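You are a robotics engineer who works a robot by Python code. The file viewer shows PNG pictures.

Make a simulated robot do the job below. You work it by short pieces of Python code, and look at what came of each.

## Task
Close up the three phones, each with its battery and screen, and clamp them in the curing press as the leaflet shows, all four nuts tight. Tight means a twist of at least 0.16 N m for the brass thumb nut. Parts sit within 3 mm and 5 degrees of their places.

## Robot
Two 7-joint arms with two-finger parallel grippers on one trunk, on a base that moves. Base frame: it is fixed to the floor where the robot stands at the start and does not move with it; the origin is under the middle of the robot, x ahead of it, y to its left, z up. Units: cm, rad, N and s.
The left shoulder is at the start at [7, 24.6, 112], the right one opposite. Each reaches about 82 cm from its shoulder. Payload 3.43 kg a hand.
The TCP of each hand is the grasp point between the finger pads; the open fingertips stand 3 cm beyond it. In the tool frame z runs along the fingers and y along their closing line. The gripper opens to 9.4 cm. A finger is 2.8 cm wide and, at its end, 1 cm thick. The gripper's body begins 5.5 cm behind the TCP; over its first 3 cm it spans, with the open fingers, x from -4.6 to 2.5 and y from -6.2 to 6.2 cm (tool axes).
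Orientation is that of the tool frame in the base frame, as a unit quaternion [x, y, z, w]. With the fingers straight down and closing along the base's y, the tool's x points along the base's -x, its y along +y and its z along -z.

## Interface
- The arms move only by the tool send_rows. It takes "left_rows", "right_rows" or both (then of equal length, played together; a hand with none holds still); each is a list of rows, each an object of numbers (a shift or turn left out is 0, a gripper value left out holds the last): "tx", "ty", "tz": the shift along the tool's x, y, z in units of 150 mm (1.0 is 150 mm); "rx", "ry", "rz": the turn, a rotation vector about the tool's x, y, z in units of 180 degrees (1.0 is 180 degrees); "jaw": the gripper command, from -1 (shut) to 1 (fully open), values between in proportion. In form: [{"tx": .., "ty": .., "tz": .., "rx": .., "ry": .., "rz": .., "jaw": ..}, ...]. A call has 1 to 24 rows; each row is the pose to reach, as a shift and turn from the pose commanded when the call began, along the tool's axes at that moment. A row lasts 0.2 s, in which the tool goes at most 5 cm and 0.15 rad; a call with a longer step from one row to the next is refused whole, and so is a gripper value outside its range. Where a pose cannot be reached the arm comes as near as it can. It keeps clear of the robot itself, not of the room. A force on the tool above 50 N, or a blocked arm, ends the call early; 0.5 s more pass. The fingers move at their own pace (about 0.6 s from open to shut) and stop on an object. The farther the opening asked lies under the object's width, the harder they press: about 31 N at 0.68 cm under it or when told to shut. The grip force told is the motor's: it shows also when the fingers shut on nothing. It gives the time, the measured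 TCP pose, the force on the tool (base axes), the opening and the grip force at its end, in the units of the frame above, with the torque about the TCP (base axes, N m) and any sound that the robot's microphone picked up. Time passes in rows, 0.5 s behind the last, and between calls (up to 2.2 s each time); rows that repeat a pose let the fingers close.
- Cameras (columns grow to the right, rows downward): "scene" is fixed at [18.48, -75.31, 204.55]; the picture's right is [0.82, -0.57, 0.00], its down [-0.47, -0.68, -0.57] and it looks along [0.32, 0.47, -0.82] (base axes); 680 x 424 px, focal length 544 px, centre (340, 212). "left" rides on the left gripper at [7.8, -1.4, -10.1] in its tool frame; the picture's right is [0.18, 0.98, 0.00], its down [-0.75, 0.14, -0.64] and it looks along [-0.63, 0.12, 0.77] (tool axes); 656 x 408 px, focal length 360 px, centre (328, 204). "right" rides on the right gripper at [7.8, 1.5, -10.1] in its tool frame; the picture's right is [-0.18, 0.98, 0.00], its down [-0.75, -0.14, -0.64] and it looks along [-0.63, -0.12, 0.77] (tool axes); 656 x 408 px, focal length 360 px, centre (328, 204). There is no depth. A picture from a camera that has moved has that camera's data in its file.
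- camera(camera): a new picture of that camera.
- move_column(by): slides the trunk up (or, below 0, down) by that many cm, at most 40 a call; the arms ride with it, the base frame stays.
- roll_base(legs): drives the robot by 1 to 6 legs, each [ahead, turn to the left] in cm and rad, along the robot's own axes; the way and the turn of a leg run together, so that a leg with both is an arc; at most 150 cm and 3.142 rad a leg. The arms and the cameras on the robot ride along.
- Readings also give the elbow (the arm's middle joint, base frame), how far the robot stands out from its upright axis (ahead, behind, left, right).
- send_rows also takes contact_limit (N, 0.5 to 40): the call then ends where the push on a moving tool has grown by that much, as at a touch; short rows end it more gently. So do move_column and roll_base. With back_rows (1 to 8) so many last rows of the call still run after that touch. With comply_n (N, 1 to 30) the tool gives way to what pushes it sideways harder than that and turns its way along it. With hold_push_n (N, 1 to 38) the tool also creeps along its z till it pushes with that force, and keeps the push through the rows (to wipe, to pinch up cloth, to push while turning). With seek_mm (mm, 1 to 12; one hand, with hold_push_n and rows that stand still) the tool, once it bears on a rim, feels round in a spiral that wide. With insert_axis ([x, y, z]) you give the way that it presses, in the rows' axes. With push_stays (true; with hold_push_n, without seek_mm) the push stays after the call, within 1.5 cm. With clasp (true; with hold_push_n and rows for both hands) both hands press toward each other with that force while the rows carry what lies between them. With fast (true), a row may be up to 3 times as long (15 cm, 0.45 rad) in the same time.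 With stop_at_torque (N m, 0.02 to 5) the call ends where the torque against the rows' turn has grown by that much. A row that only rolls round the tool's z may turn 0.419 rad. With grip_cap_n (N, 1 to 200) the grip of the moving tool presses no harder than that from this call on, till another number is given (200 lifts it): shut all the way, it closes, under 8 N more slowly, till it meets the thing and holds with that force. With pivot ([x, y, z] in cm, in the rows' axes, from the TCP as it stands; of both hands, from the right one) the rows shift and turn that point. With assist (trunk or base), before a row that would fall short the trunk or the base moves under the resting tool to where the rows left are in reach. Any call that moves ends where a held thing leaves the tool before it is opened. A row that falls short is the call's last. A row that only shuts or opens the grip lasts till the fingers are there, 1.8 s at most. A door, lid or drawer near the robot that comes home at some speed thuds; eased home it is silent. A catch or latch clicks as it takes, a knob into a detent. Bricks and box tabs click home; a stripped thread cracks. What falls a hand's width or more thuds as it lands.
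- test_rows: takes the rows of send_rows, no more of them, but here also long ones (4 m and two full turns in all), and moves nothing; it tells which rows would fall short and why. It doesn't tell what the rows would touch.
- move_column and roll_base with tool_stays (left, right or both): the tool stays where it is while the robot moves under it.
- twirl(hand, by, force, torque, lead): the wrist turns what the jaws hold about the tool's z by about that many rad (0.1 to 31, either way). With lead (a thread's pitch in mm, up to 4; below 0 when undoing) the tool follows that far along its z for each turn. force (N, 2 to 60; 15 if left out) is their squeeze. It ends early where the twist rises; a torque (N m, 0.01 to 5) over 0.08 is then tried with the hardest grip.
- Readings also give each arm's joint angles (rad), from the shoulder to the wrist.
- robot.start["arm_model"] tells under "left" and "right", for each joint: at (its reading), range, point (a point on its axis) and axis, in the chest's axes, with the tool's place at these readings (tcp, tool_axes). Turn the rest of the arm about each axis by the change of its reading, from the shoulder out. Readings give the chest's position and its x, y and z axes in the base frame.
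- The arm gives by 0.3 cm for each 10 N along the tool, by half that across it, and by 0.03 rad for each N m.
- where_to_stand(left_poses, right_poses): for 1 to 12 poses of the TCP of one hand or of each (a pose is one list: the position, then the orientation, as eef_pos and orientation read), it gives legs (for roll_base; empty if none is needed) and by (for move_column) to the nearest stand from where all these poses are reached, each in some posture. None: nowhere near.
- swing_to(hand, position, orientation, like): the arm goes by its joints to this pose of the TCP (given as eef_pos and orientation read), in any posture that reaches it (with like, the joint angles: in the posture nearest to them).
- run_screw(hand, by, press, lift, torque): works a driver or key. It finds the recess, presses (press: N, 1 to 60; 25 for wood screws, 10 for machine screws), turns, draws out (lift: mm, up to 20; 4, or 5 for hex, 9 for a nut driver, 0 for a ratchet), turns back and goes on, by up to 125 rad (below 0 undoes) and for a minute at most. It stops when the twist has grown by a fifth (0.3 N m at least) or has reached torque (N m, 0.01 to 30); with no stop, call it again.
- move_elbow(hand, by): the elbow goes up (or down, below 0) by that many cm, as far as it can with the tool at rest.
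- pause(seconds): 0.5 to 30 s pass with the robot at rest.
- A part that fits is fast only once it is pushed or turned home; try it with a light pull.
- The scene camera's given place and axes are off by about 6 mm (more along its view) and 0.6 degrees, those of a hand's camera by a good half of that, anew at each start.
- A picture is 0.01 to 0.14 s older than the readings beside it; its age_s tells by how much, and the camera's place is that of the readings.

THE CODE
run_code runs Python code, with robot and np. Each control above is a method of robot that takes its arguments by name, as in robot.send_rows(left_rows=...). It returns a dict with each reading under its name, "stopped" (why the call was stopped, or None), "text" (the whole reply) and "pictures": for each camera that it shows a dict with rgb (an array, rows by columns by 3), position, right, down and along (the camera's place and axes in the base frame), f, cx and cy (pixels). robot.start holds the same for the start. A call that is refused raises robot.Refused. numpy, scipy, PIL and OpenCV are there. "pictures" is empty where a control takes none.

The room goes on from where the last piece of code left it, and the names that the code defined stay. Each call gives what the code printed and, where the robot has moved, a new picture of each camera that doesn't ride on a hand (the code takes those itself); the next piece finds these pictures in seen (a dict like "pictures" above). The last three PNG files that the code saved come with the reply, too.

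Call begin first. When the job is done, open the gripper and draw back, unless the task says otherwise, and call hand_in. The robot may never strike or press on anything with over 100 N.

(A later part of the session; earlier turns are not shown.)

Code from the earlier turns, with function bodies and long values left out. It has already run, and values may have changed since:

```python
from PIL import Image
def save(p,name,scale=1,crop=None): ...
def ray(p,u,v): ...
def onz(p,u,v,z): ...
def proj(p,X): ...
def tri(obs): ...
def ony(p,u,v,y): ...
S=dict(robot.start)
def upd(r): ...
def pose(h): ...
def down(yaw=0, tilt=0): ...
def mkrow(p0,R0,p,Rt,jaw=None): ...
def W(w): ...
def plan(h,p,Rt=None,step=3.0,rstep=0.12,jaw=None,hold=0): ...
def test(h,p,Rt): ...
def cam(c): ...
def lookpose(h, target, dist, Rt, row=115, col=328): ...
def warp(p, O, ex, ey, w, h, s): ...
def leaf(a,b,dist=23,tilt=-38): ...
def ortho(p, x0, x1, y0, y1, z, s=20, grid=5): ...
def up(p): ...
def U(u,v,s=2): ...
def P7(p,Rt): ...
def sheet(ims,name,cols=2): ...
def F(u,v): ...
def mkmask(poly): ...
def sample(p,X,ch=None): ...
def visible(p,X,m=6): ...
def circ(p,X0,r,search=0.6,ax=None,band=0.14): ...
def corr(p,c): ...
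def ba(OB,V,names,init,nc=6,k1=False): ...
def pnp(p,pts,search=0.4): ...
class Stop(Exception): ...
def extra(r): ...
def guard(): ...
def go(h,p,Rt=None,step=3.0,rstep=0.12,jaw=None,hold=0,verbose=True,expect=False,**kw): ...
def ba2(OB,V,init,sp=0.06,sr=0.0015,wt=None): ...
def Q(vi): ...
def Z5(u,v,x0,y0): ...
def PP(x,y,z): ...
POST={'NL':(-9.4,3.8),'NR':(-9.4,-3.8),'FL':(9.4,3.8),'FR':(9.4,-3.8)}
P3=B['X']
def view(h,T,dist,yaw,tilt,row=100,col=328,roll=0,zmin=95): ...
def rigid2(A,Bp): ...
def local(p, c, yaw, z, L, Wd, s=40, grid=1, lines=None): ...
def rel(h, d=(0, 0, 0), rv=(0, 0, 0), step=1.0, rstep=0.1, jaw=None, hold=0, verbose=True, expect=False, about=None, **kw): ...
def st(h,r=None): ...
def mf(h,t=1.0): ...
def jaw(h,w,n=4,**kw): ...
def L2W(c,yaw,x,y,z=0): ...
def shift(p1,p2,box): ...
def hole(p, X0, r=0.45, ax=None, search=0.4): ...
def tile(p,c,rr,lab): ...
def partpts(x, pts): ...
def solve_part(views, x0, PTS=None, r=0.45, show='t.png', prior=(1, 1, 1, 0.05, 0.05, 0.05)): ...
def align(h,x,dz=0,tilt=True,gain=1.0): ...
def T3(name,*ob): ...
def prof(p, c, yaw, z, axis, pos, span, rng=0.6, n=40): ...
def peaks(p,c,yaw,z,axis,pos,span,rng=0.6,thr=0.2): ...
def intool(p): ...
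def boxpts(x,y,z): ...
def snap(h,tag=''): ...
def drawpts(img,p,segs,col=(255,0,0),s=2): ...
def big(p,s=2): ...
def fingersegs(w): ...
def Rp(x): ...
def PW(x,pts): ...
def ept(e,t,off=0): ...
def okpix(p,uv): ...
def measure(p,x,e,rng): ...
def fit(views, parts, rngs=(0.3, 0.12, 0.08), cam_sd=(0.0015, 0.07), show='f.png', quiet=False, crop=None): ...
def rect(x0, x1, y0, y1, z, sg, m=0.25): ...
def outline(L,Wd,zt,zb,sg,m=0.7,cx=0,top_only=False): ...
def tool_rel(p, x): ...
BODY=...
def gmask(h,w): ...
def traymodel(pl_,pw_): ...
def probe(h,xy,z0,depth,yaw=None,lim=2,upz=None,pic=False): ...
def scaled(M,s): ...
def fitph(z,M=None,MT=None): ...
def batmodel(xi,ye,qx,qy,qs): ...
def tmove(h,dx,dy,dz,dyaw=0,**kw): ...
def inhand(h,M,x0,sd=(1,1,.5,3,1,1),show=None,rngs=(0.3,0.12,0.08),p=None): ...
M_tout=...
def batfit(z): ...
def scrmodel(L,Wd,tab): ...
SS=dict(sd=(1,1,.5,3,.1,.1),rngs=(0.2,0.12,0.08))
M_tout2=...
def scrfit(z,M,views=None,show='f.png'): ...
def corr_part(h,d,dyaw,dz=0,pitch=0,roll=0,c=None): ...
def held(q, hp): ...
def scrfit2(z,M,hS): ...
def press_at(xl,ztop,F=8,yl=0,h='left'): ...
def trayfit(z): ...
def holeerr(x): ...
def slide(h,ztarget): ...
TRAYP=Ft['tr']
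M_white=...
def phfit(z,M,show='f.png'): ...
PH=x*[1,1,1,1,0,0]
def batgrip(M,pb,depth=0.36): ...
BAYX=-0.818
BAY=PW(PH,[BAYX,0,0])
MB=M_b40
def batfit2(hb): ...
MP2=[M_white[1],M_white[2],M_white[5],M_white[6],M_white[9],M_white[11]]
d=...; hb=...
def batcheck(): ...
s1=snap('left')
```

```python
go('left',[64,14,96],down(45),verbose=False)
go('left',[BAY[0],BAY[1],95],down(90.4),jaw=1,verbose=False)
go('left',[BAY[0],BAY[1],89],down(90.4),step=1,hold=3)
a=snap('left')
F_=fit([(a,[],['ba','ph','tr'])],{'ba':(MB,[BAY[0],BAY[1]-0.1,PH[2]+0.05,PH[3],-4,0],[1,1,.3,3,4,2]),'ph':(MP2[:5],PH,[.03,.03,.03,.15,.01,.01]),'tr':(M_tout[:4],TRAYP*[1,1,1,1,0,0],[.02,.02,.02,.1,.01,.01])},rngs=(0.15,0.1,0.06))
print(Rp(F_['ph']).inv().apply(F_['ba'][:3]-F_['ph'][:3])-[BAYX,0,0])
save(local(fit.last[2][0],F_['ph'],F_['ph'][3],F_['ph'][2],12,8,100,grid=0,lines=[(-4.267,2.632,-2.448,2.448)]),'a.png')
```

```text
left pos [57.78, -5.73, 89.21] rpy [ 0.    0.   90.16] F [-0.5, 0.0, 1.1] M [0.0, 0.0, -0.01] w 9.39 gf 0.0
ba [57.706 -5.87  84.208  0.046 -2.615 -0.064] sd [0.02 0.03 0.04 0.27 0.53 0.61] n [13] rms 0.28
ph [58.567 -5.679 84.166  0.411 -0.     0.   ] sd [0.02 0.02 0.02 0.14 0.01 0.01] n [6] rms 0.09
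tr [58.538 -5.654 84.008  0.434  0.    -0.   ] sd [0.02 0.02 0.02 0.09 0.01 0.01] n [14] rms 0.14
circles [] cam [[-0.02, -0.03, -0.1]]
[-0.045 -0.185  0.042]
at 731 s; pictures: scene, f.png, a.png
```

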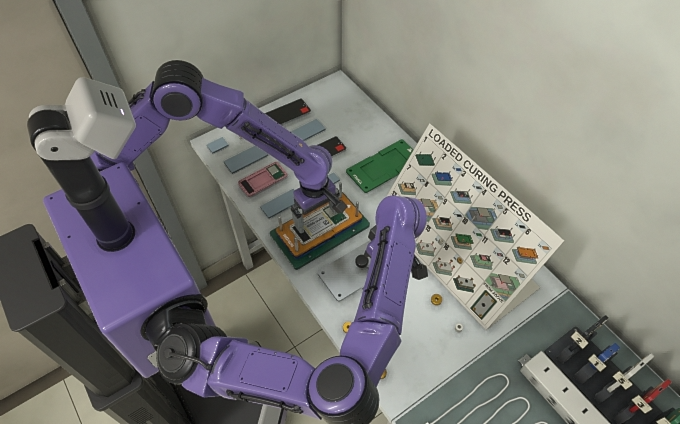

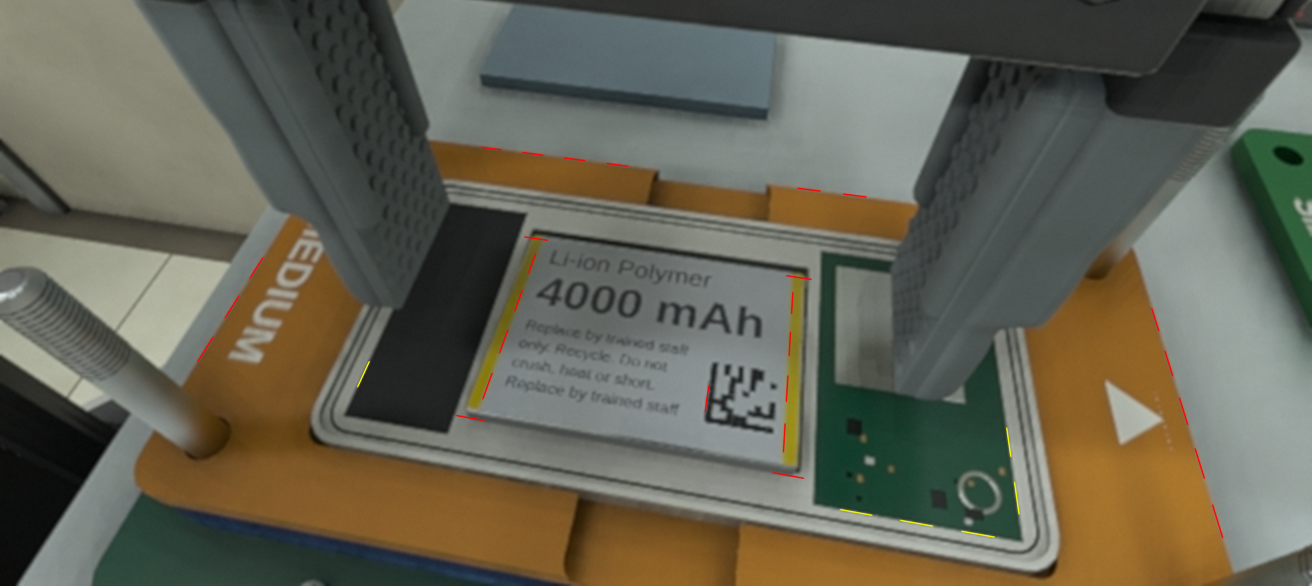

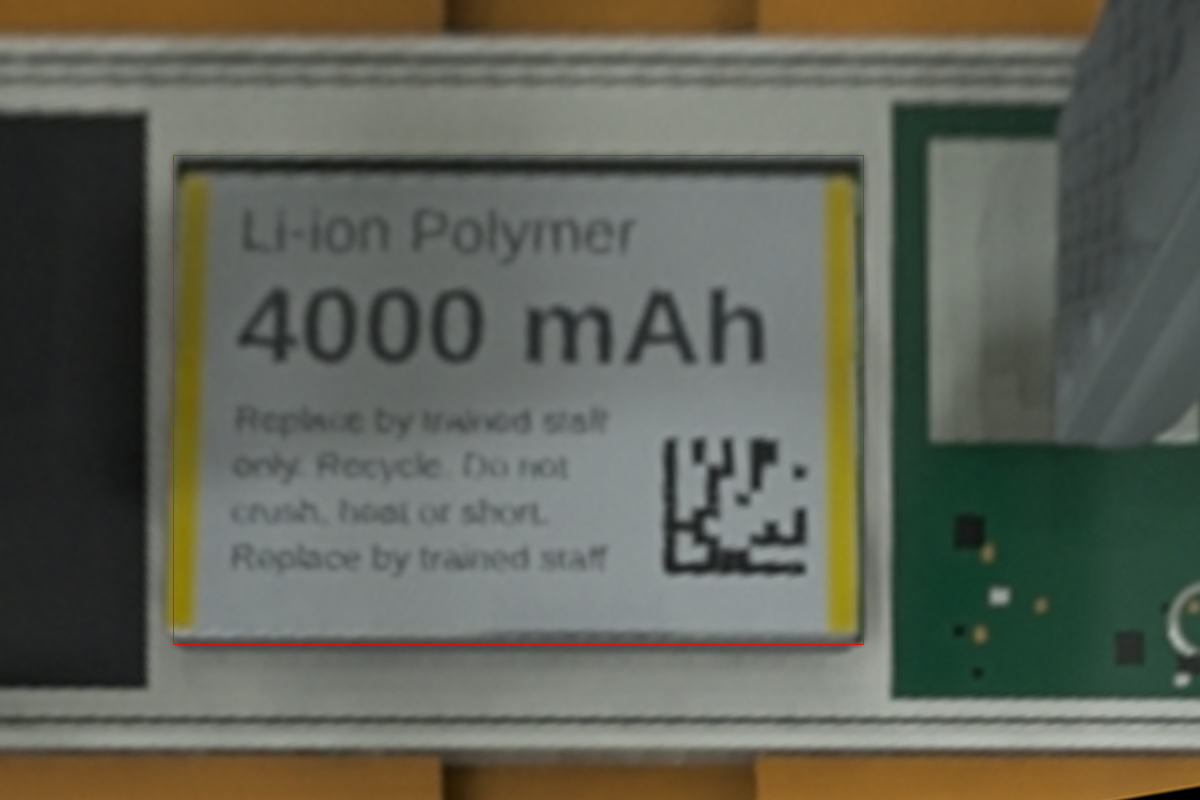

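```python
jaw('left',0.4)
P=PW(PH,[BAYX,-0.5,0])
go('left',[P[0],P[1],88.1],down(90.4),step=1,hold=2)
r=rel('left',(0,0,-1.2),step=0.06,contact_limit=2,expect=True); print(mf('left',0.5))
p0,R0=pose('left')
rows=[mkrow(p0,R0,p0+[0,0.05*i,0],R0) for i in (0,0,1,2,3,4,5,6,6,6,6)]
r=upd(robot.send_rows(left_rows=rows,hold_push_n=2.5)); st('left'); print(r.get('left_mean force'),extra(r))
rel('left',(0,0,1.5),step=0.5,jaw=1,hold=3)
def batcheck():
    a=snap('left')
    F_=fit([(a,[],['ba','ph','tr'])],{'ba':(MB,[BAY[0],BAY[1],PH[2]-0.05,PH[3],0,0],[1,1,.3,3,3,2]),'ph':(MP2[:5],PH,[.03,.03,.03,.15,.01,.01]),'tr':(M_tout[:4],TRAYP*[1,1,1,1,0,0],[.02,.02,.02,.1,.01,.01])},rngs=(0.14,0.1,0.06))
    print(Rp(F_['ph']).inv().apply(F_['ba'][:3]-F_['ph'][:3])-[BAYX,0,0])
    save(local(fit.last[2][0],F_['ph'],F_['ph'][3],F_['ph'][2],12,8,100,grid=0),'a.png'); return F_
F_=batcheck()
```

```text
left pos [57.8, -5.77, 89.17] rpy [ 0.    0.   90.16] F [0.8, -0.3, -0.6] M [0.0, -0.04, -0.01] w 0.47 gf 0.1
left pos [57.64, -6.07, 87.96] rpy [ 0.    0.   90.49] F [-0.8, 0.1, -0.1] M [0.0, 0.02, 0.01] w 0.47 gf 0.1
['stopped in row 14 (left hand): the force on the tool changed by as much as was asked; the commanded pose now l']
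left pos [57.71, -6.16, 87.33] rpy [ 0.16 -0.   90.49] F [0.4, -0.2, 0.1] M [-0.02, 0.03, 0.01] w 0.47 gf 0.0
[-0.1   0.1   0.41]
left pos [57.79, -5.82, 86.97] rpy [ 0.    0.   90.49] F [0.6, -1.8, 3.4] M [-0.05, 0.0, -0.03] w 0.47 gf 0.3
[0.18, -1.25, 2.89] ['stops so far: 3, the hardest at 57 N']
left pos [57.88, -5.95, 88.56] rpy [ 0.    0.   90.49] F [0.4, 0.7, -0.5] M [0.02, 0.0, 0.02] w 9.37 gf 0.2
ba [57.875 -5.888 84.593  0.432 -1.197 -0.509] sd [0.02 0.03 0.04 0.29 0.71 0.75] n [11] rms 0.2
ph [58.555 -5.64  84.162  0.483 -0.     0.   ] sd [0.02 0.02 0.03 0.14 0.01 0.01] n [5] rms 0.19
tr [58.542 -5.671 84.007  0.457 -0.    -0.   ] sd [0.02 0.02 0.02 0.09 0.01 0.01] n [13] rms 0.15
circles [] cam [[-0.03, -0.02, -0.1]]
[ 0.136 -0.242  0.431]
at 741 s; pictures: scene, f.png, a.png
```

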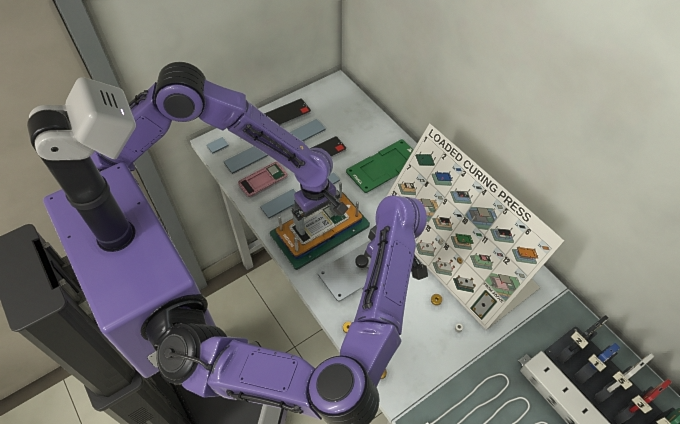

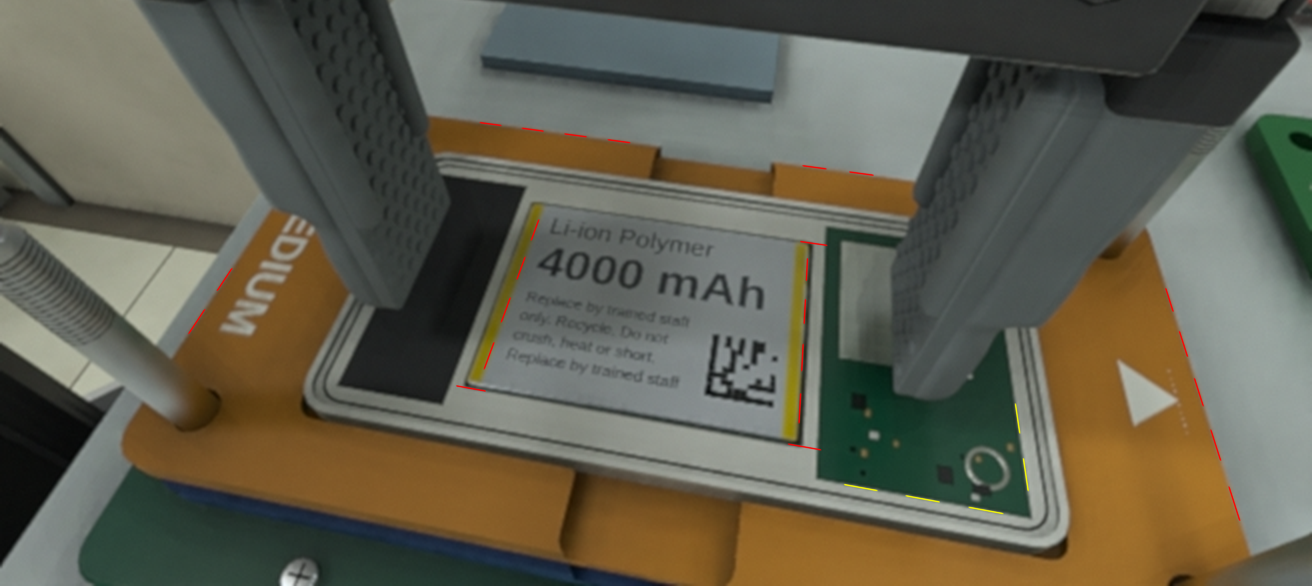

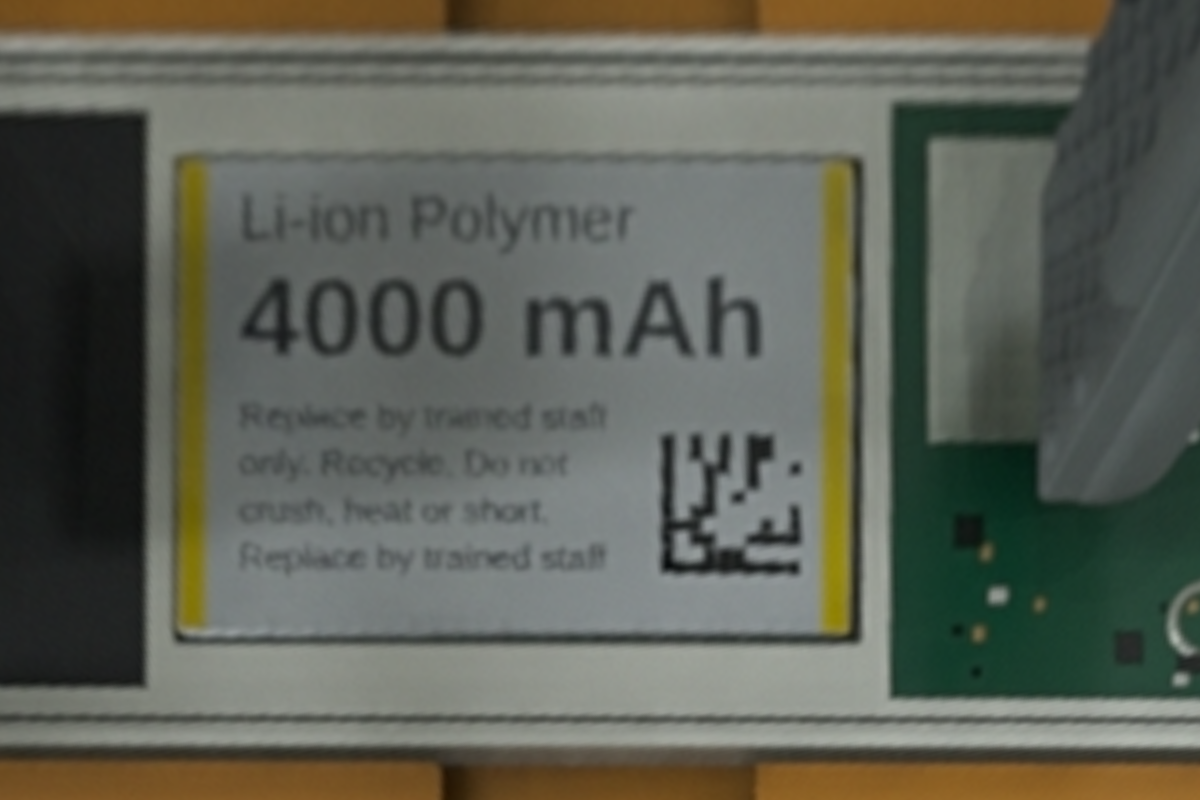

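```python
ELB=32.0
rel('left',(0,0,7),step=2,verbose=False)
go('left',[64,14,96],down(45),verbose=False)
go('left',[70,32,90],down(-3.9),jaw=W(0.4),verbose=False)
cs_=(73.6,36.72); ys=-3.9
go('left',[*cs_,86],down(ys),step=1,contact_limit=4); print(S['left_elbow'],S['stands out'])
zs,psn=probe('left',cs_,85.0,1.5,ys,lim=2.5,pic=True); print(tool_rel(psn,[0,0,0])[2])
go('left',[*cs_,86],down(ys),jaw=W(7.7),hold=5); print(S['left_elbow'],S['stands out'])
s2=snap('left')
for q in (s1,s2):
    print(q['position'])
    for ax,pos,span in [('y',3.3,(-3,-1)),('y',3.3,(4,6)),('y',-3.3,(-3,-1)),('y',-3.3,(2,4)),('x',7.2,(1.2,2.6)),('x',-7.2,(0,2.5)),('x',4.4,(-2.6,-1.4)),('x',6.6,(-2.6,-1.4)),('y',-1.1,(4.7,6.3)),('y',-2.9,(4.7,6.3))]:
        print(' ',ax,pos,span,peaks(q,cs_,ys,81.06,ax,pos,span,0.3,2))
```

```text
elbow guard 32.67 -> [38.51, 30.75, 125.09]
left pos [73.66, 36.92, 86.03] rpy [-0.22 -0.24 -3.78] F [0.2, -0.1, -0.6] M [-0.02, 0.01, 0.0] w 0.46 gf 0.1
[42.07, 30.04, 114.83] [68.9, 27.2, 50.3, 54.7]
['stopped in row 19 (left hand): the force on the tool changed by as much as was asked; the commanded pose now l']
touch [73.46, 36.29, 84.01] [-0.26 -0.17  0.29]
[73.367 36.409 83.978]
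left pos [73.69, 36.71, 85.99] rpy [-0.11 -0.12 -4.24] F [-0.7, 0.3, -0.3] M [0.04, -0.02, -0.01] w 7.76 gf 0.1
[42.39, 30.02, 114.6] [69.0, 27.2, 50.2, 54.7]
[ 60.605  31.368 102.822]
  y 3.3 (-3, -1) [(3.3, 5.1)]
  y 3.3 (4, 6) [(3.32, 6.0)]
  y -3.3 (-3, -1) [(-3.28, -7.8)]
  y -3.3 (2, 4) [(-3.25, -7.3)]
  x 7.2 (1.2, 2.6) [(7.16, 6.6)]
  x -7.2 (0, 2.5) [(-7.23, -5.4)]
  x 4.4 (-2.6, -1.4) [(4.38, 3.9)]
  x 6.6 (-2.6, -1.4) [(6.57, -3.3)]
  y -1.1 (4.7, 6.3) [(-1.03, -4.5)]
  y -2.9 (4.7, 6.3) [(-3.17, -4.3), (-2.79, 4.4)]
[66.1   35.968 95.743]
  y 3.3 (-3, -1) [(3.49, 5.2)]
  y 3.3 (4, 6) [(3.5, 5.7)]
  y -3.3 (-3, -1) [(-3.1, -17.6)]
  y -3.3 (2, 4) [(-3.1, -12.5)]
  x 7.2 (1.2, 2.6) [(7.21, 8.9)]
  x -7.2 (0, 2.5) []
  x 4.4 (-2.6, -1.4) [(4.42, 4.1)]
  x 6.6 (-2.6, -1.4) [(6.59, -3.9)]
  y -1.1 (4.7, 6.3) [(-0.89, -5.0)]
  y -2.9 (4.7, 6.3) [(-3.09, -14.6), (-2.64, 5.4)]
at 762 s; pictures: scene
```

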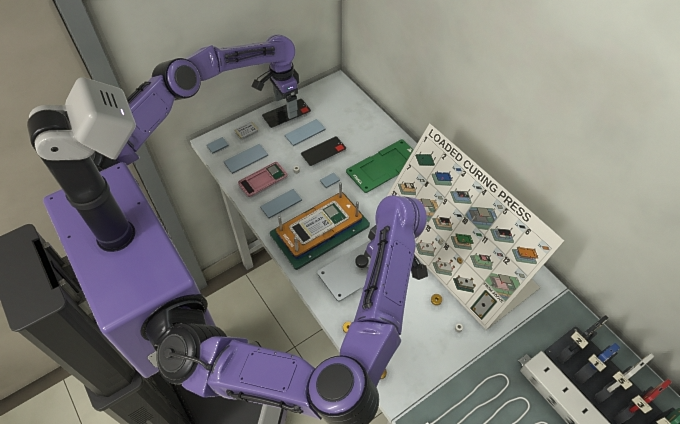

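```python
M_sM=scrmodel(14.40,6.59,(4.42,6.60,-2.835,-1.08))
def scrgrip(M,psn,x0t,x0,depth=0.38):
    ht=inhand('left',M,x0t,p=psn,**SS)
    hs_=inhand('left',M,x0,**SS)
    tmove('left',hs_[0],hs_[1]-0.05,0,hs_[3]+0.2,hold=3,verbose=False)
    hs_=inhand('left',M,[0,0,hs_[2],0,0,0],**SS)
    tmove('left',hs_[0],hs_[1]-0.05,hs_[2]-ht[2]-depth,step=0.25,contact_limit=3,hold=2)
    hs_=inhand('left',M,[0,0,ht[2]+depth,0,0,0],**SS)
    e=hs_[2]-ht[2]-depth
    if abs(e)>0.06:
        tmove('left',0,hs_[1]-0.05,e,hold=2,verbose=False); hs_=inhand('left',M,hs_,**SS)
    print('depth',hs_[2]-ht[2]); assert 0.3<hs_[2]-ht[2]<0.52
    jaw('left',0,n=8,grip_cap_n=10)
    h0=inhand('left',M,hs_,sd=(1,1,.5,3,.15,.2),rngs=(0.15,0.1,0.08))
    rel('left',(0,0,0.6),step=0.15,hold=1,verbose=False); print(mf('left',2))
    h1=inhand('left',M,h0,sd=(1,1,.5,3,.15,.2),rngs=(0.15,0.1,0.08),show='f.png'); assert abs(h1[2]-h0[2])<0.04
    return h1
hS=scrgrip(M_sM,psn,[0.2,0.5,-2.9,0,0,0],[0,0.15,-4.85,0.2,0,0])
```

```text
in hand [ 0.2    0.395 -2.863 -0.058  0.    -0.001] n 13 rms 0.06
in hand [-0.063  0.099 -4.892  0.435  0.008 -0.005] n 26 rms 0.1
in hand [ 0.071  0.007 -4.85  -0.446  0.009 -0.012] n 27 rms 0.09
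left pos [73.69, 36.78, 83.55] rpy [-0.23  0.11 -3.32] F [0.8, -0.4, 0.1] M [0.05, 0.02, 0.0] w 7.76 gf 0.2
in hand [ 0.024  0.043 -2.532 -0.464  0.012 -0.002] n 27 rms 0.16
depth 0.33152948203877264
left pos [73.74, 36.78, 83.52] rpy [-0.23  0.11 -3.32] F [0.0, 0.7, -0.2] M [0.03, -0.01, 0.0] w 6.54 gf 8.0
in hand [ 0.005  0.046 -2.472 -0.426  0.044 -0.03 ] n 19 rms 0.1
[ 0.   -0.06 -0.31]
in hand [ 0.007  0.046 -2.472 -0.426  0.073 -0.032] n 19 rms 0.1
at 772 s; pictures: scene, f.png
```

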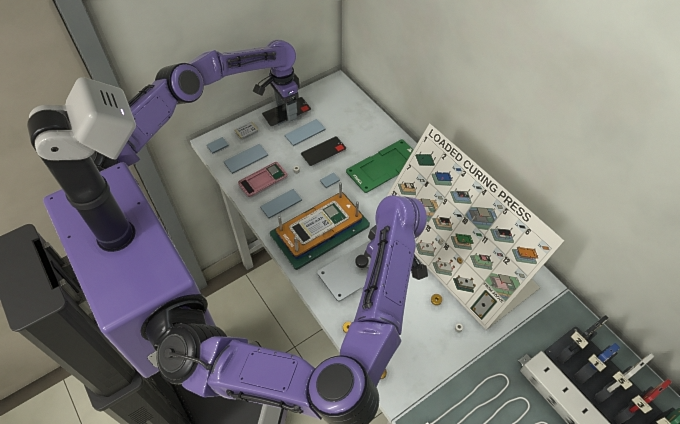

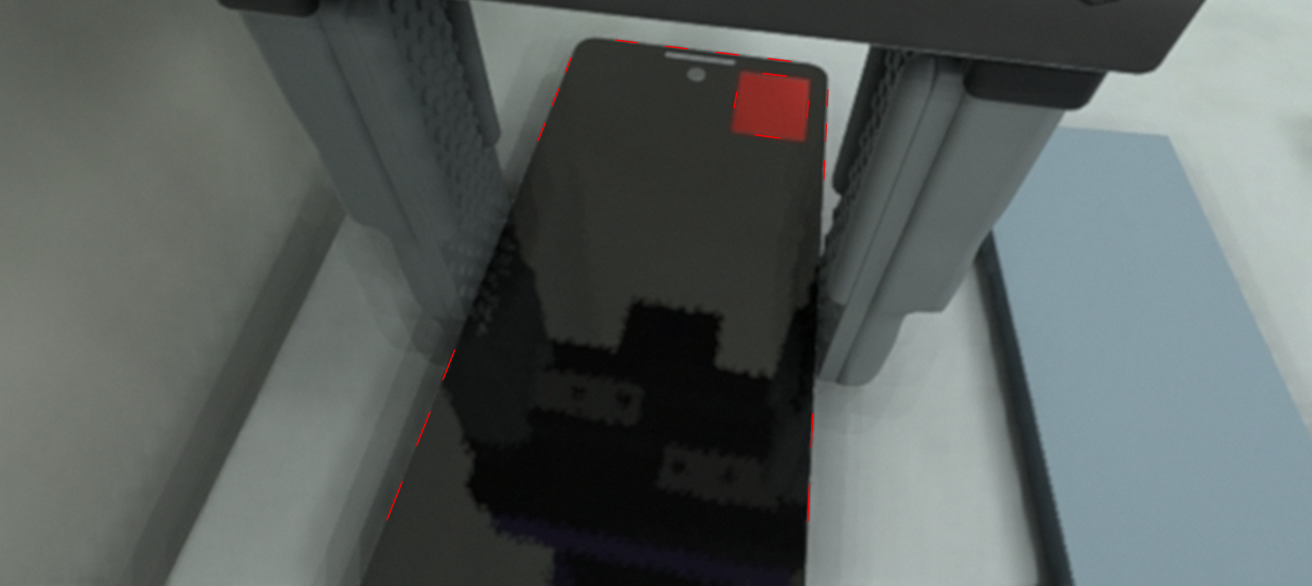

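```python
rel('left',(-0.5,-1.5,1.5),step=0.5,verbose=False)
go('left',[67,18,88],down(0.3),step=1.2,verbose=False)
go('right',[58.5,-20,99.3],down(100,-8),step=1.5,hold=3,jaw=1)
b=snap('right')
jaw('right',0)
b2=snap('right')
Mw2=M_white[:10]
F_=fit([(b,['sNR','sFR','gR','gL','hNL','hFL'],['ph','tr']),(b2,['sNR','sFR','gR','gL','hNL','hFL'],['ph','tr'])],{'ph':(Mw2,PH,[1,1,.02,3,.01,.01]),'tr':(M_tout2,TRAYP*[1,1,1,1,0,0],[.05,.05,.02,.2,.01,.01])},rngs=(0.2,0.12,0.08))
```

```text
right pos [58.43, -19.95, 99.34] rpy [-0.1  -7.72 99.93] F [-0.3, 0.8, -0.7] M [0.02, 0.0, -0.01] w 9.35 gf 0.1
right pos [58.47, -19.93, 99.32] rpy [-0.1  -7.72 99.93] F [0.4, 0.2, 0.6] M [-0.04, 0.01, 0.04] w 0.0 gf 24.4
ph [58.534 -5.637 84.17   0.426  0.     0.   ] sd [0.01 0.04 0.02 0.3  0.01 0.01] n [32, 7] rms 0.12
tr [58.528 -5.679 84.025  0.408 -0.     0.   ] sd [0.01 0.03 0.02 0.14 0.01 0.01] n [14, 11] rms 0.19
circles [('sNR', 0.05), ('sFR', 0.05), ('hNL', 0.06), ('hFL', 0.05), ('sNR', 0.23), ('sFR', 0.13), ('gR', 0.03), ('gL', 0.15), ('hNL', 0.06), ('hFL', 0.11)] cam [[0.02, 0.05, 0.08], [0.03, 0.05, 0.07]]
at 782 s; pictures: scene, f.png
```

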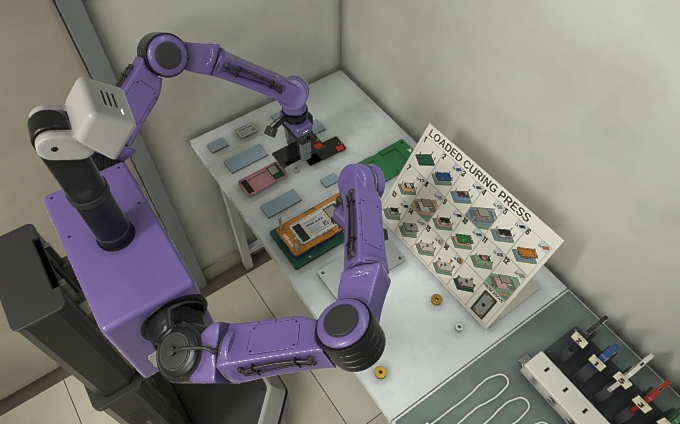

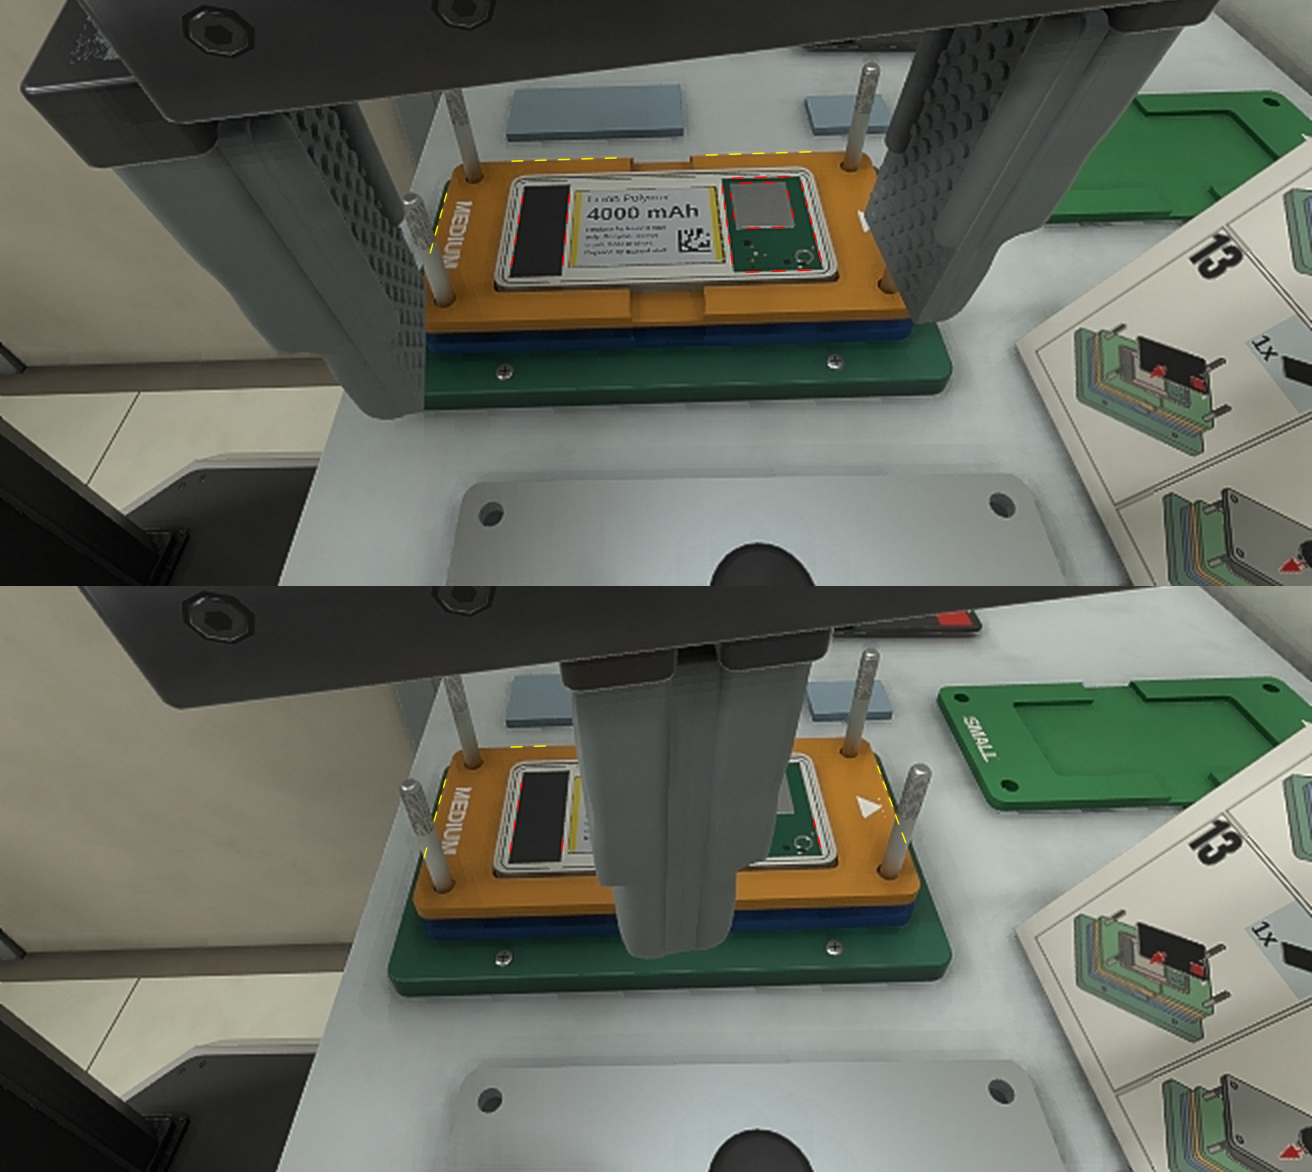

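```python
PH=np.array([58.54,-5.64,84.165,0.45,0,0]); TRAYP=np.array([58.533,-5.675,84.02,0.43,0,0])
jaw('right',9.4)
go('left',[61,7,95.5],down(0.8),step=1.2,verbose=False)
go('left',[PH[0],PH[1]-0.05,95.5],down(0.85),step=1.2,hold=2)
hS=inhand('left',M_sM,hS,sd=(1,1,.5,3,.15,.2),rngs=(0.15,0.1,0.08))
rel('left',(0,0,-7.7),step=0.5,contact_limit=3,hold=1)
def scrfit3(M,hS,z=None):
    a=snap('left'); b=snap('right'); x0=held(a,hS)
    F_=fit([(b,['sNR','sFR','hNL','hFL'],['sc','tr']),(a,[],['sc','tr'])],{'sc':(M,x0,[.3,.3,.3,.4,.2,.2]),'tr':(M_tout2,TRAYP,[.01,.01,.02,.05,.01,.01])},rngs=(0.25,0.1,0.07),quiet=True)
    x=held(fit.last[2][1],hS); xs=F_['sc']
    d=Rp(PH).inv().apply(xs[:3]-PH[:3]); print('fit',d,'yaw',round(xs[3]-PH[3],2),'| hand',x[:3]-PH[:3],'yaw',round(x[3]-PH[3],2),'tilt',x[4:],'rms',np.sqrt(np.mean(fit.last[1]**2)).round(2)); return d,xs[3]-PH[3],xs
d,dy,xs=scrfit3(M_sM,hS)
```

```text
right pos [58.45, -19.92, 99.28] rpy [-0.1  -7.72 99.93] F [-0.4, 0.6, -0.2] M [0.01, 0.01, -0.02] w 9.33 gf 0.1
left pos [58.47, -5.82, 95.36] rpy [ 0.23 -0.12  0.92] F [0.2, 0.3, 0.1] M [0.0, -0.02, -0.01] w 6.54 gf 8.0
in hand [ 0.004  0.046 -2.468 -0.425  0.081  0.004] n 19 rms 0.12
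left pos [58.6, -5.7, 87.6] rpy [ 0.23 -0.12  0.92] F [0.2, 0.3, -0.7] M [0.0, 0.01, -0.01] w 6.54 gf 8.9
fit [ 0.074 -0.153  0.999] yaw 0.08 | hand [ 0.072 -0.153  1.001] yaw 0.04 tilt [ 0.15  -0.126] rms 0.2
at 794 s; pictures: scene, f.png
```

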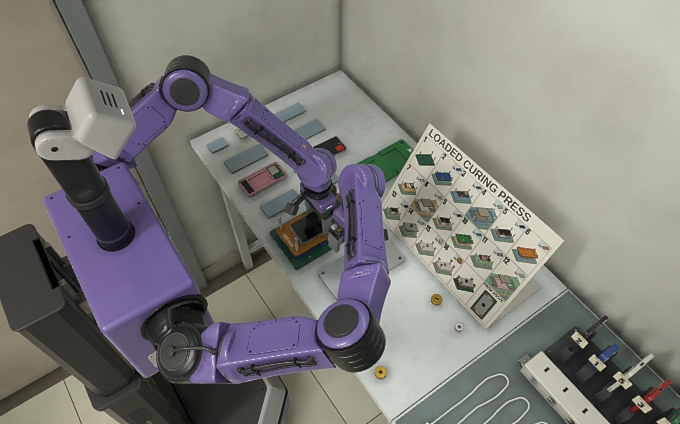

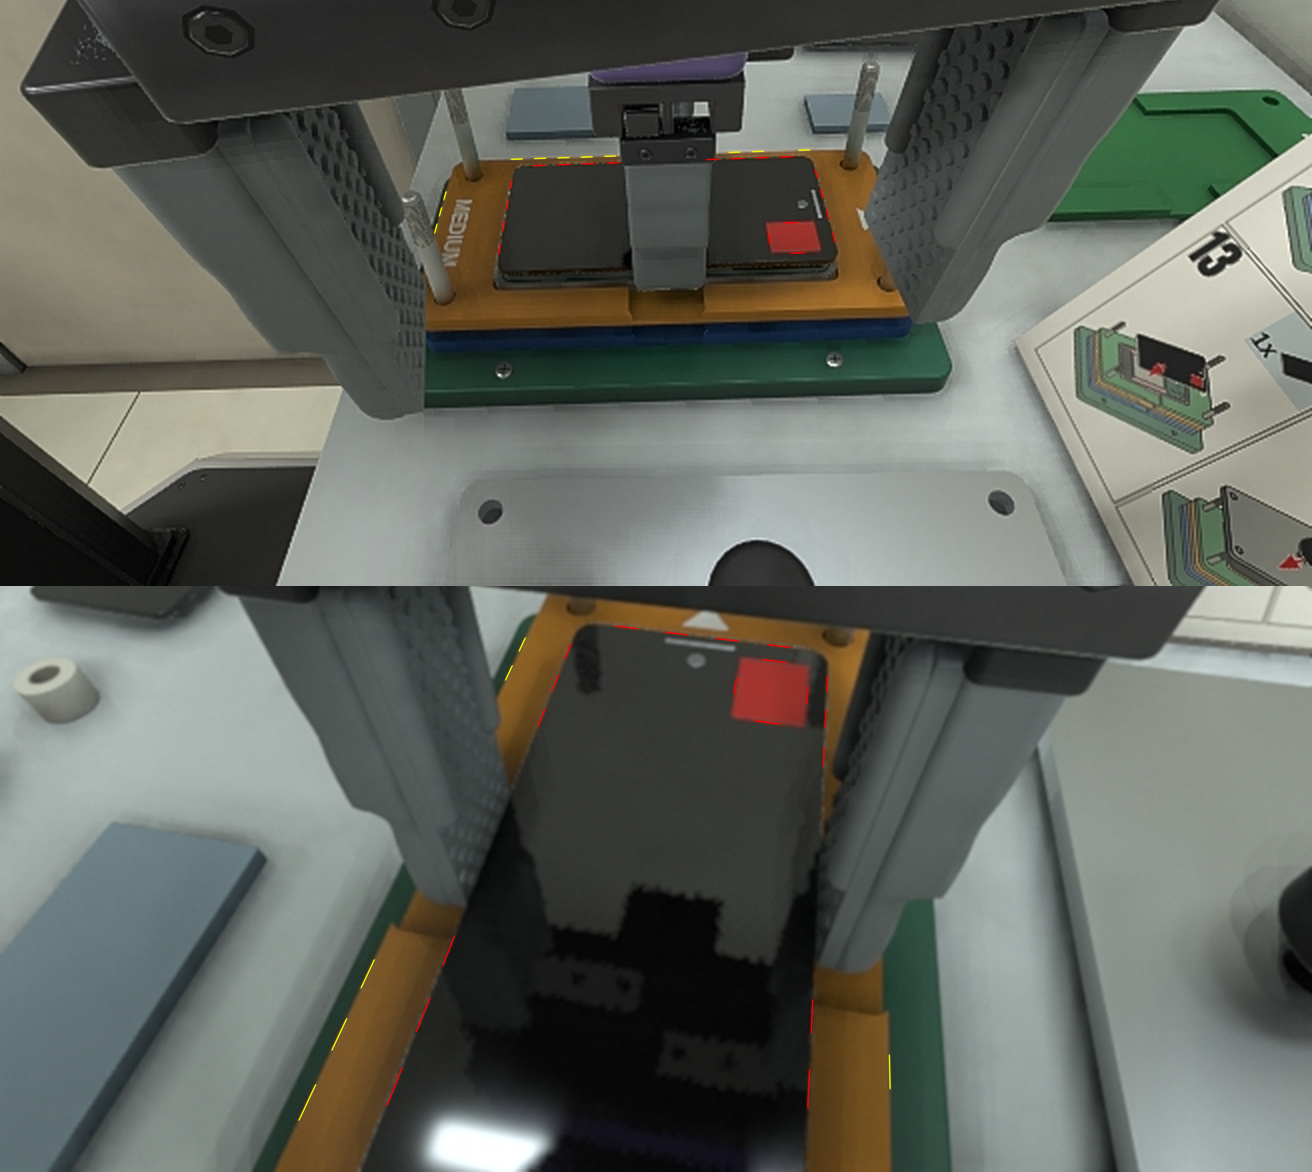

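```python
rel('left',(-d[0]*0.8,-d[1]*0.8,0.64-d[2]),step=0.2,hold=3)
d,dy,xs=scrfit3(M_sM,hS)
for i in range(5):
    if np.abs(d[:2]).max()<0.04 and abs(dy)<0.25: break
    corr_part('left',d*0.6,dy*0.5 if abs(dy)>0.2 else 0,0,c=xs[:3]); d,dy,xs=scrfit3(M_sM,hS)
print(mf('left',0.5))
```

```text
left pos [58.43, -5.7, 87.31] rpy [ 0.11 -0.12  0.92] F [0.6, -0.5, 0.0] M [0.03, 0.0, 0.02] w 6.54 gf 7.6
fit [-0.054 -0.06   0.551] yaw 0.05 | hand [-0.048 -0.066  0.555] yaw 0.05 tilt [ 0.061 -0.089] rms 0.2
left pos [58.57, -5.62, 87.25] rpy [ 0.11 -0.12  0.92] F [0.2, 0.7, -1.4] M [0.0, 0.01, 0.02] w 6.54 gf 8.5
fit [ 0.018 -0.036  0.59 ] yaw 0.11 | hand [ 0.012 -0.034  0.596] yaw 0.08 tilt [ 0.191 -0.061] rms 0.17
[ 0.15  0.08 -0.46]
at 796 s; pictures: scene, f.png
```

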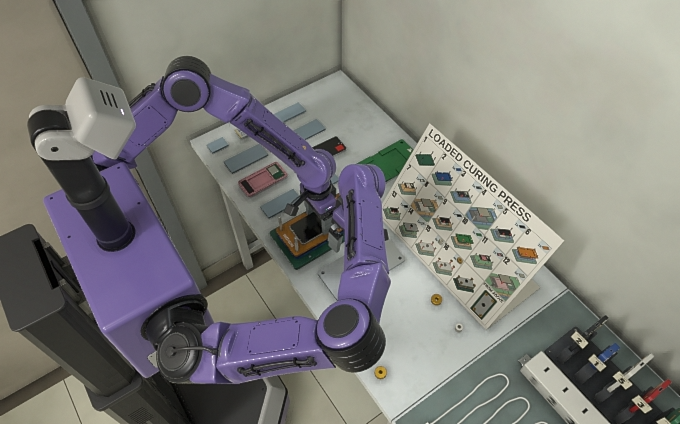

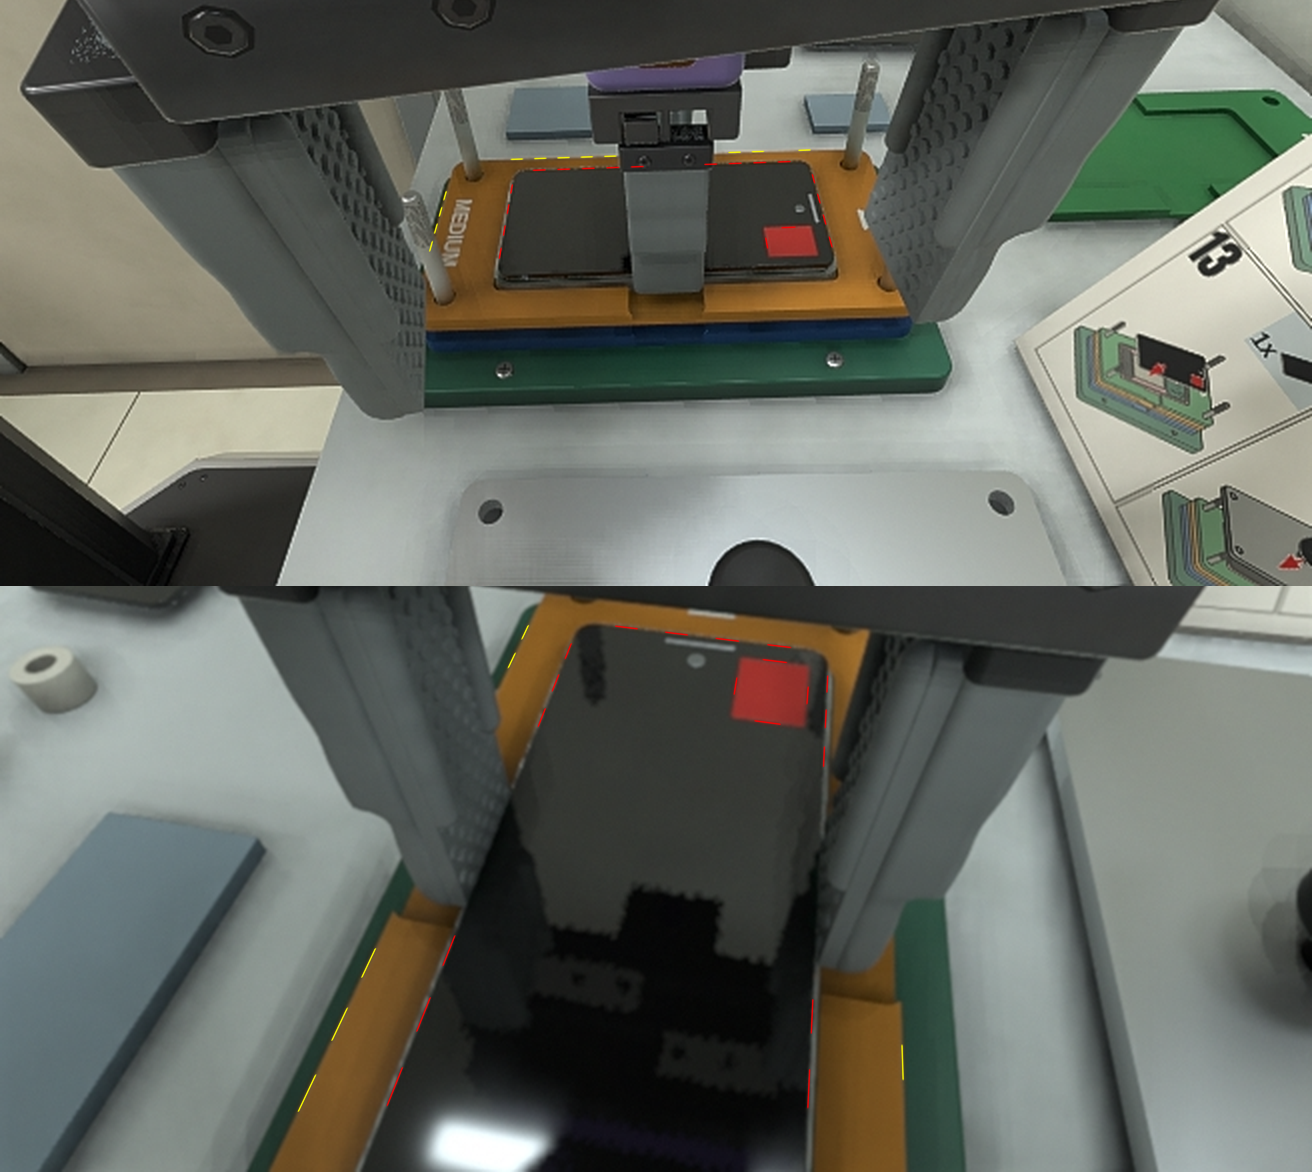

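```python
jaw('left',7.3,grip_cap_n=200)
rel('left',(0,0,4),step=1.0,hold=1)
def scrcheck(M):
    a=snap('left'); b=snap('right')
    F_=fit([(b,['sNR','sFR','hNL','hFL'],['sc','tr']),(a,[],['sc','tr'])],{'sc':(M,PH+[0,0,0.25,0,0,0],[.3,.3,.3,.5,1,1]),'tr':(M_tout2,TRAYP,[.01,.01,.02,.05,.01,.01])},rngs=(0.15,0.1,0.07),show=None)
    print('off',F_['sc']-PH)
    sheet([local(q,PH,PH[3],PH[2]+0.2,17,9,65,grid=0) for q in fit.last[2]],'a.png',1)
scrcheck(M_sM)
```

```text
left pos [58.59, -5.62, 87.22] rpy [ 0.23 -0.12  0.92] F [0.2, -1.5, 0.0] M [-0.01, -0.01, 0.01] w 7.27 gf 0.1
left pos [58.44, -5.55, 91.31] rpy [ 0.11 -0.12  0.92] F [-0.6, -0.5, -0.1] M [0.02, 0.02, 0.01] w 7.27 gf 0.1
sc [58.528 -5.654 84.449  0.308 -0.569 -0.018] sd [0.02 0.02 0.03 0.12 0.36 0.23] n [20, 25] rms 0.19
tr [58.531 -5.678 84.015  0.41  -0.     0.001] sd [0.01 0.01 0.02 0.05 0.01 0.01] n [14, 12] rms 0.16
circles [('sNR', 0.24), ('sFR', 0.21), ('hNL', 0.13), ('hFL', 0.03)] cam [[-0.04, 0.03, -0.11], [0.01, -0.0, 0.02]]
off [-0.012 -0.014  0.284 -0.142 -0.569 -0.018]
at 799 s; pictures: scene, a.png
```

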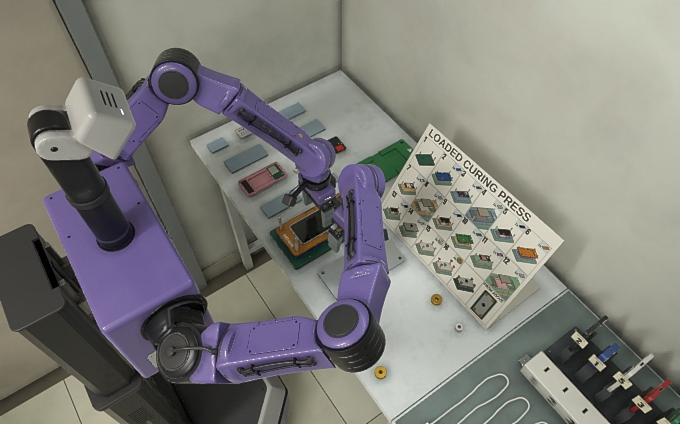

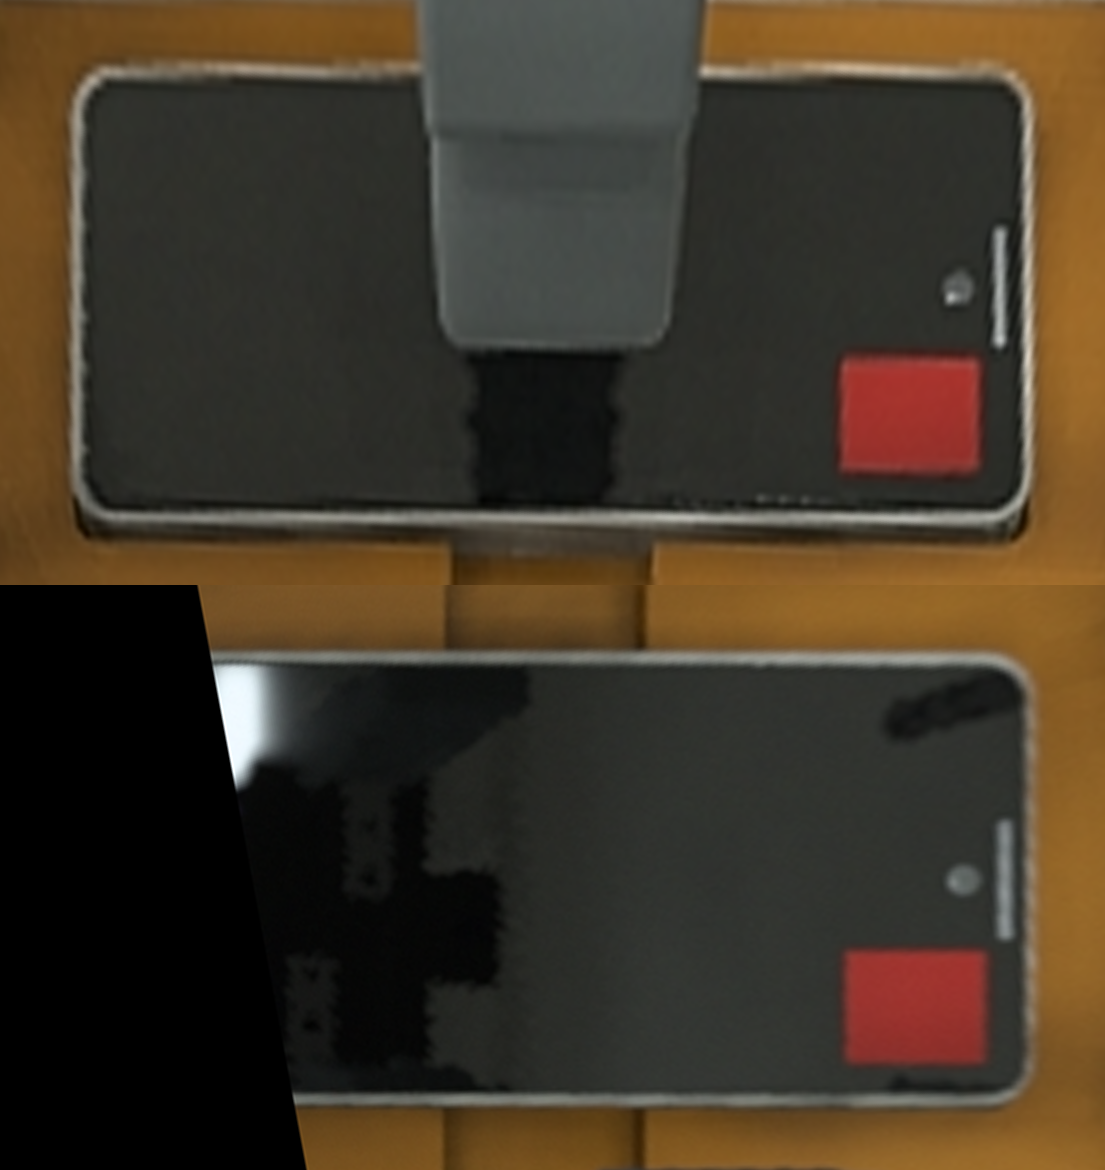

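```python
import inspect
print(P3); print(POST)
st('left'); st('right')
```

```text
{'sFR': array([ 65.605, -11.568,  81.725]), 'sFL': array([65.541,  0.254, 81.73 ]), 'sNR': array([ 51.585, -11.647,  81.727]), 'sNL': array([51.525,  0.171, 81.742]), 'hNL': array([ 51.811, -17.379,  81.249]), 'hNR': array([ 51.762, -24.981,  81.248]), 'hFL': array([ 70.634, -17.507,  81.249]), 'hFR': array([ 70.573, -25.112,  81.263]), 'oN': array([ 57.916, -32.982,  81.155]), 'gR': array([76.956, -1.599, 81.131]), 'gL': array([76.904,  6.011, 81.144]), 'sp1': array([ 54.041, -31.578,  81.544])}
{'NL': (-9.4, 3.8), 'NR': (-9.4, -3.8), 'FL': (9.4, 3.8), 'FR': (9.4, -3.8)}
left pos [58.44, -5.55, 91.31] rpy [ 0.11 -0.12  0.92] F [-0.6, -0.5, -0.1] M [0.02, 0.02, 0.01] w 7.27 gf 0.1
right pos [58.44, -19.93, 99.28] rpy [-0.1  -7.72 99.93] F [1.0, -0.9, -0.1] M [-0.01, 0.01, 0.01] w 9.33 gf 0.1
at 799 s; pictures: none, as the robot has not moved
```

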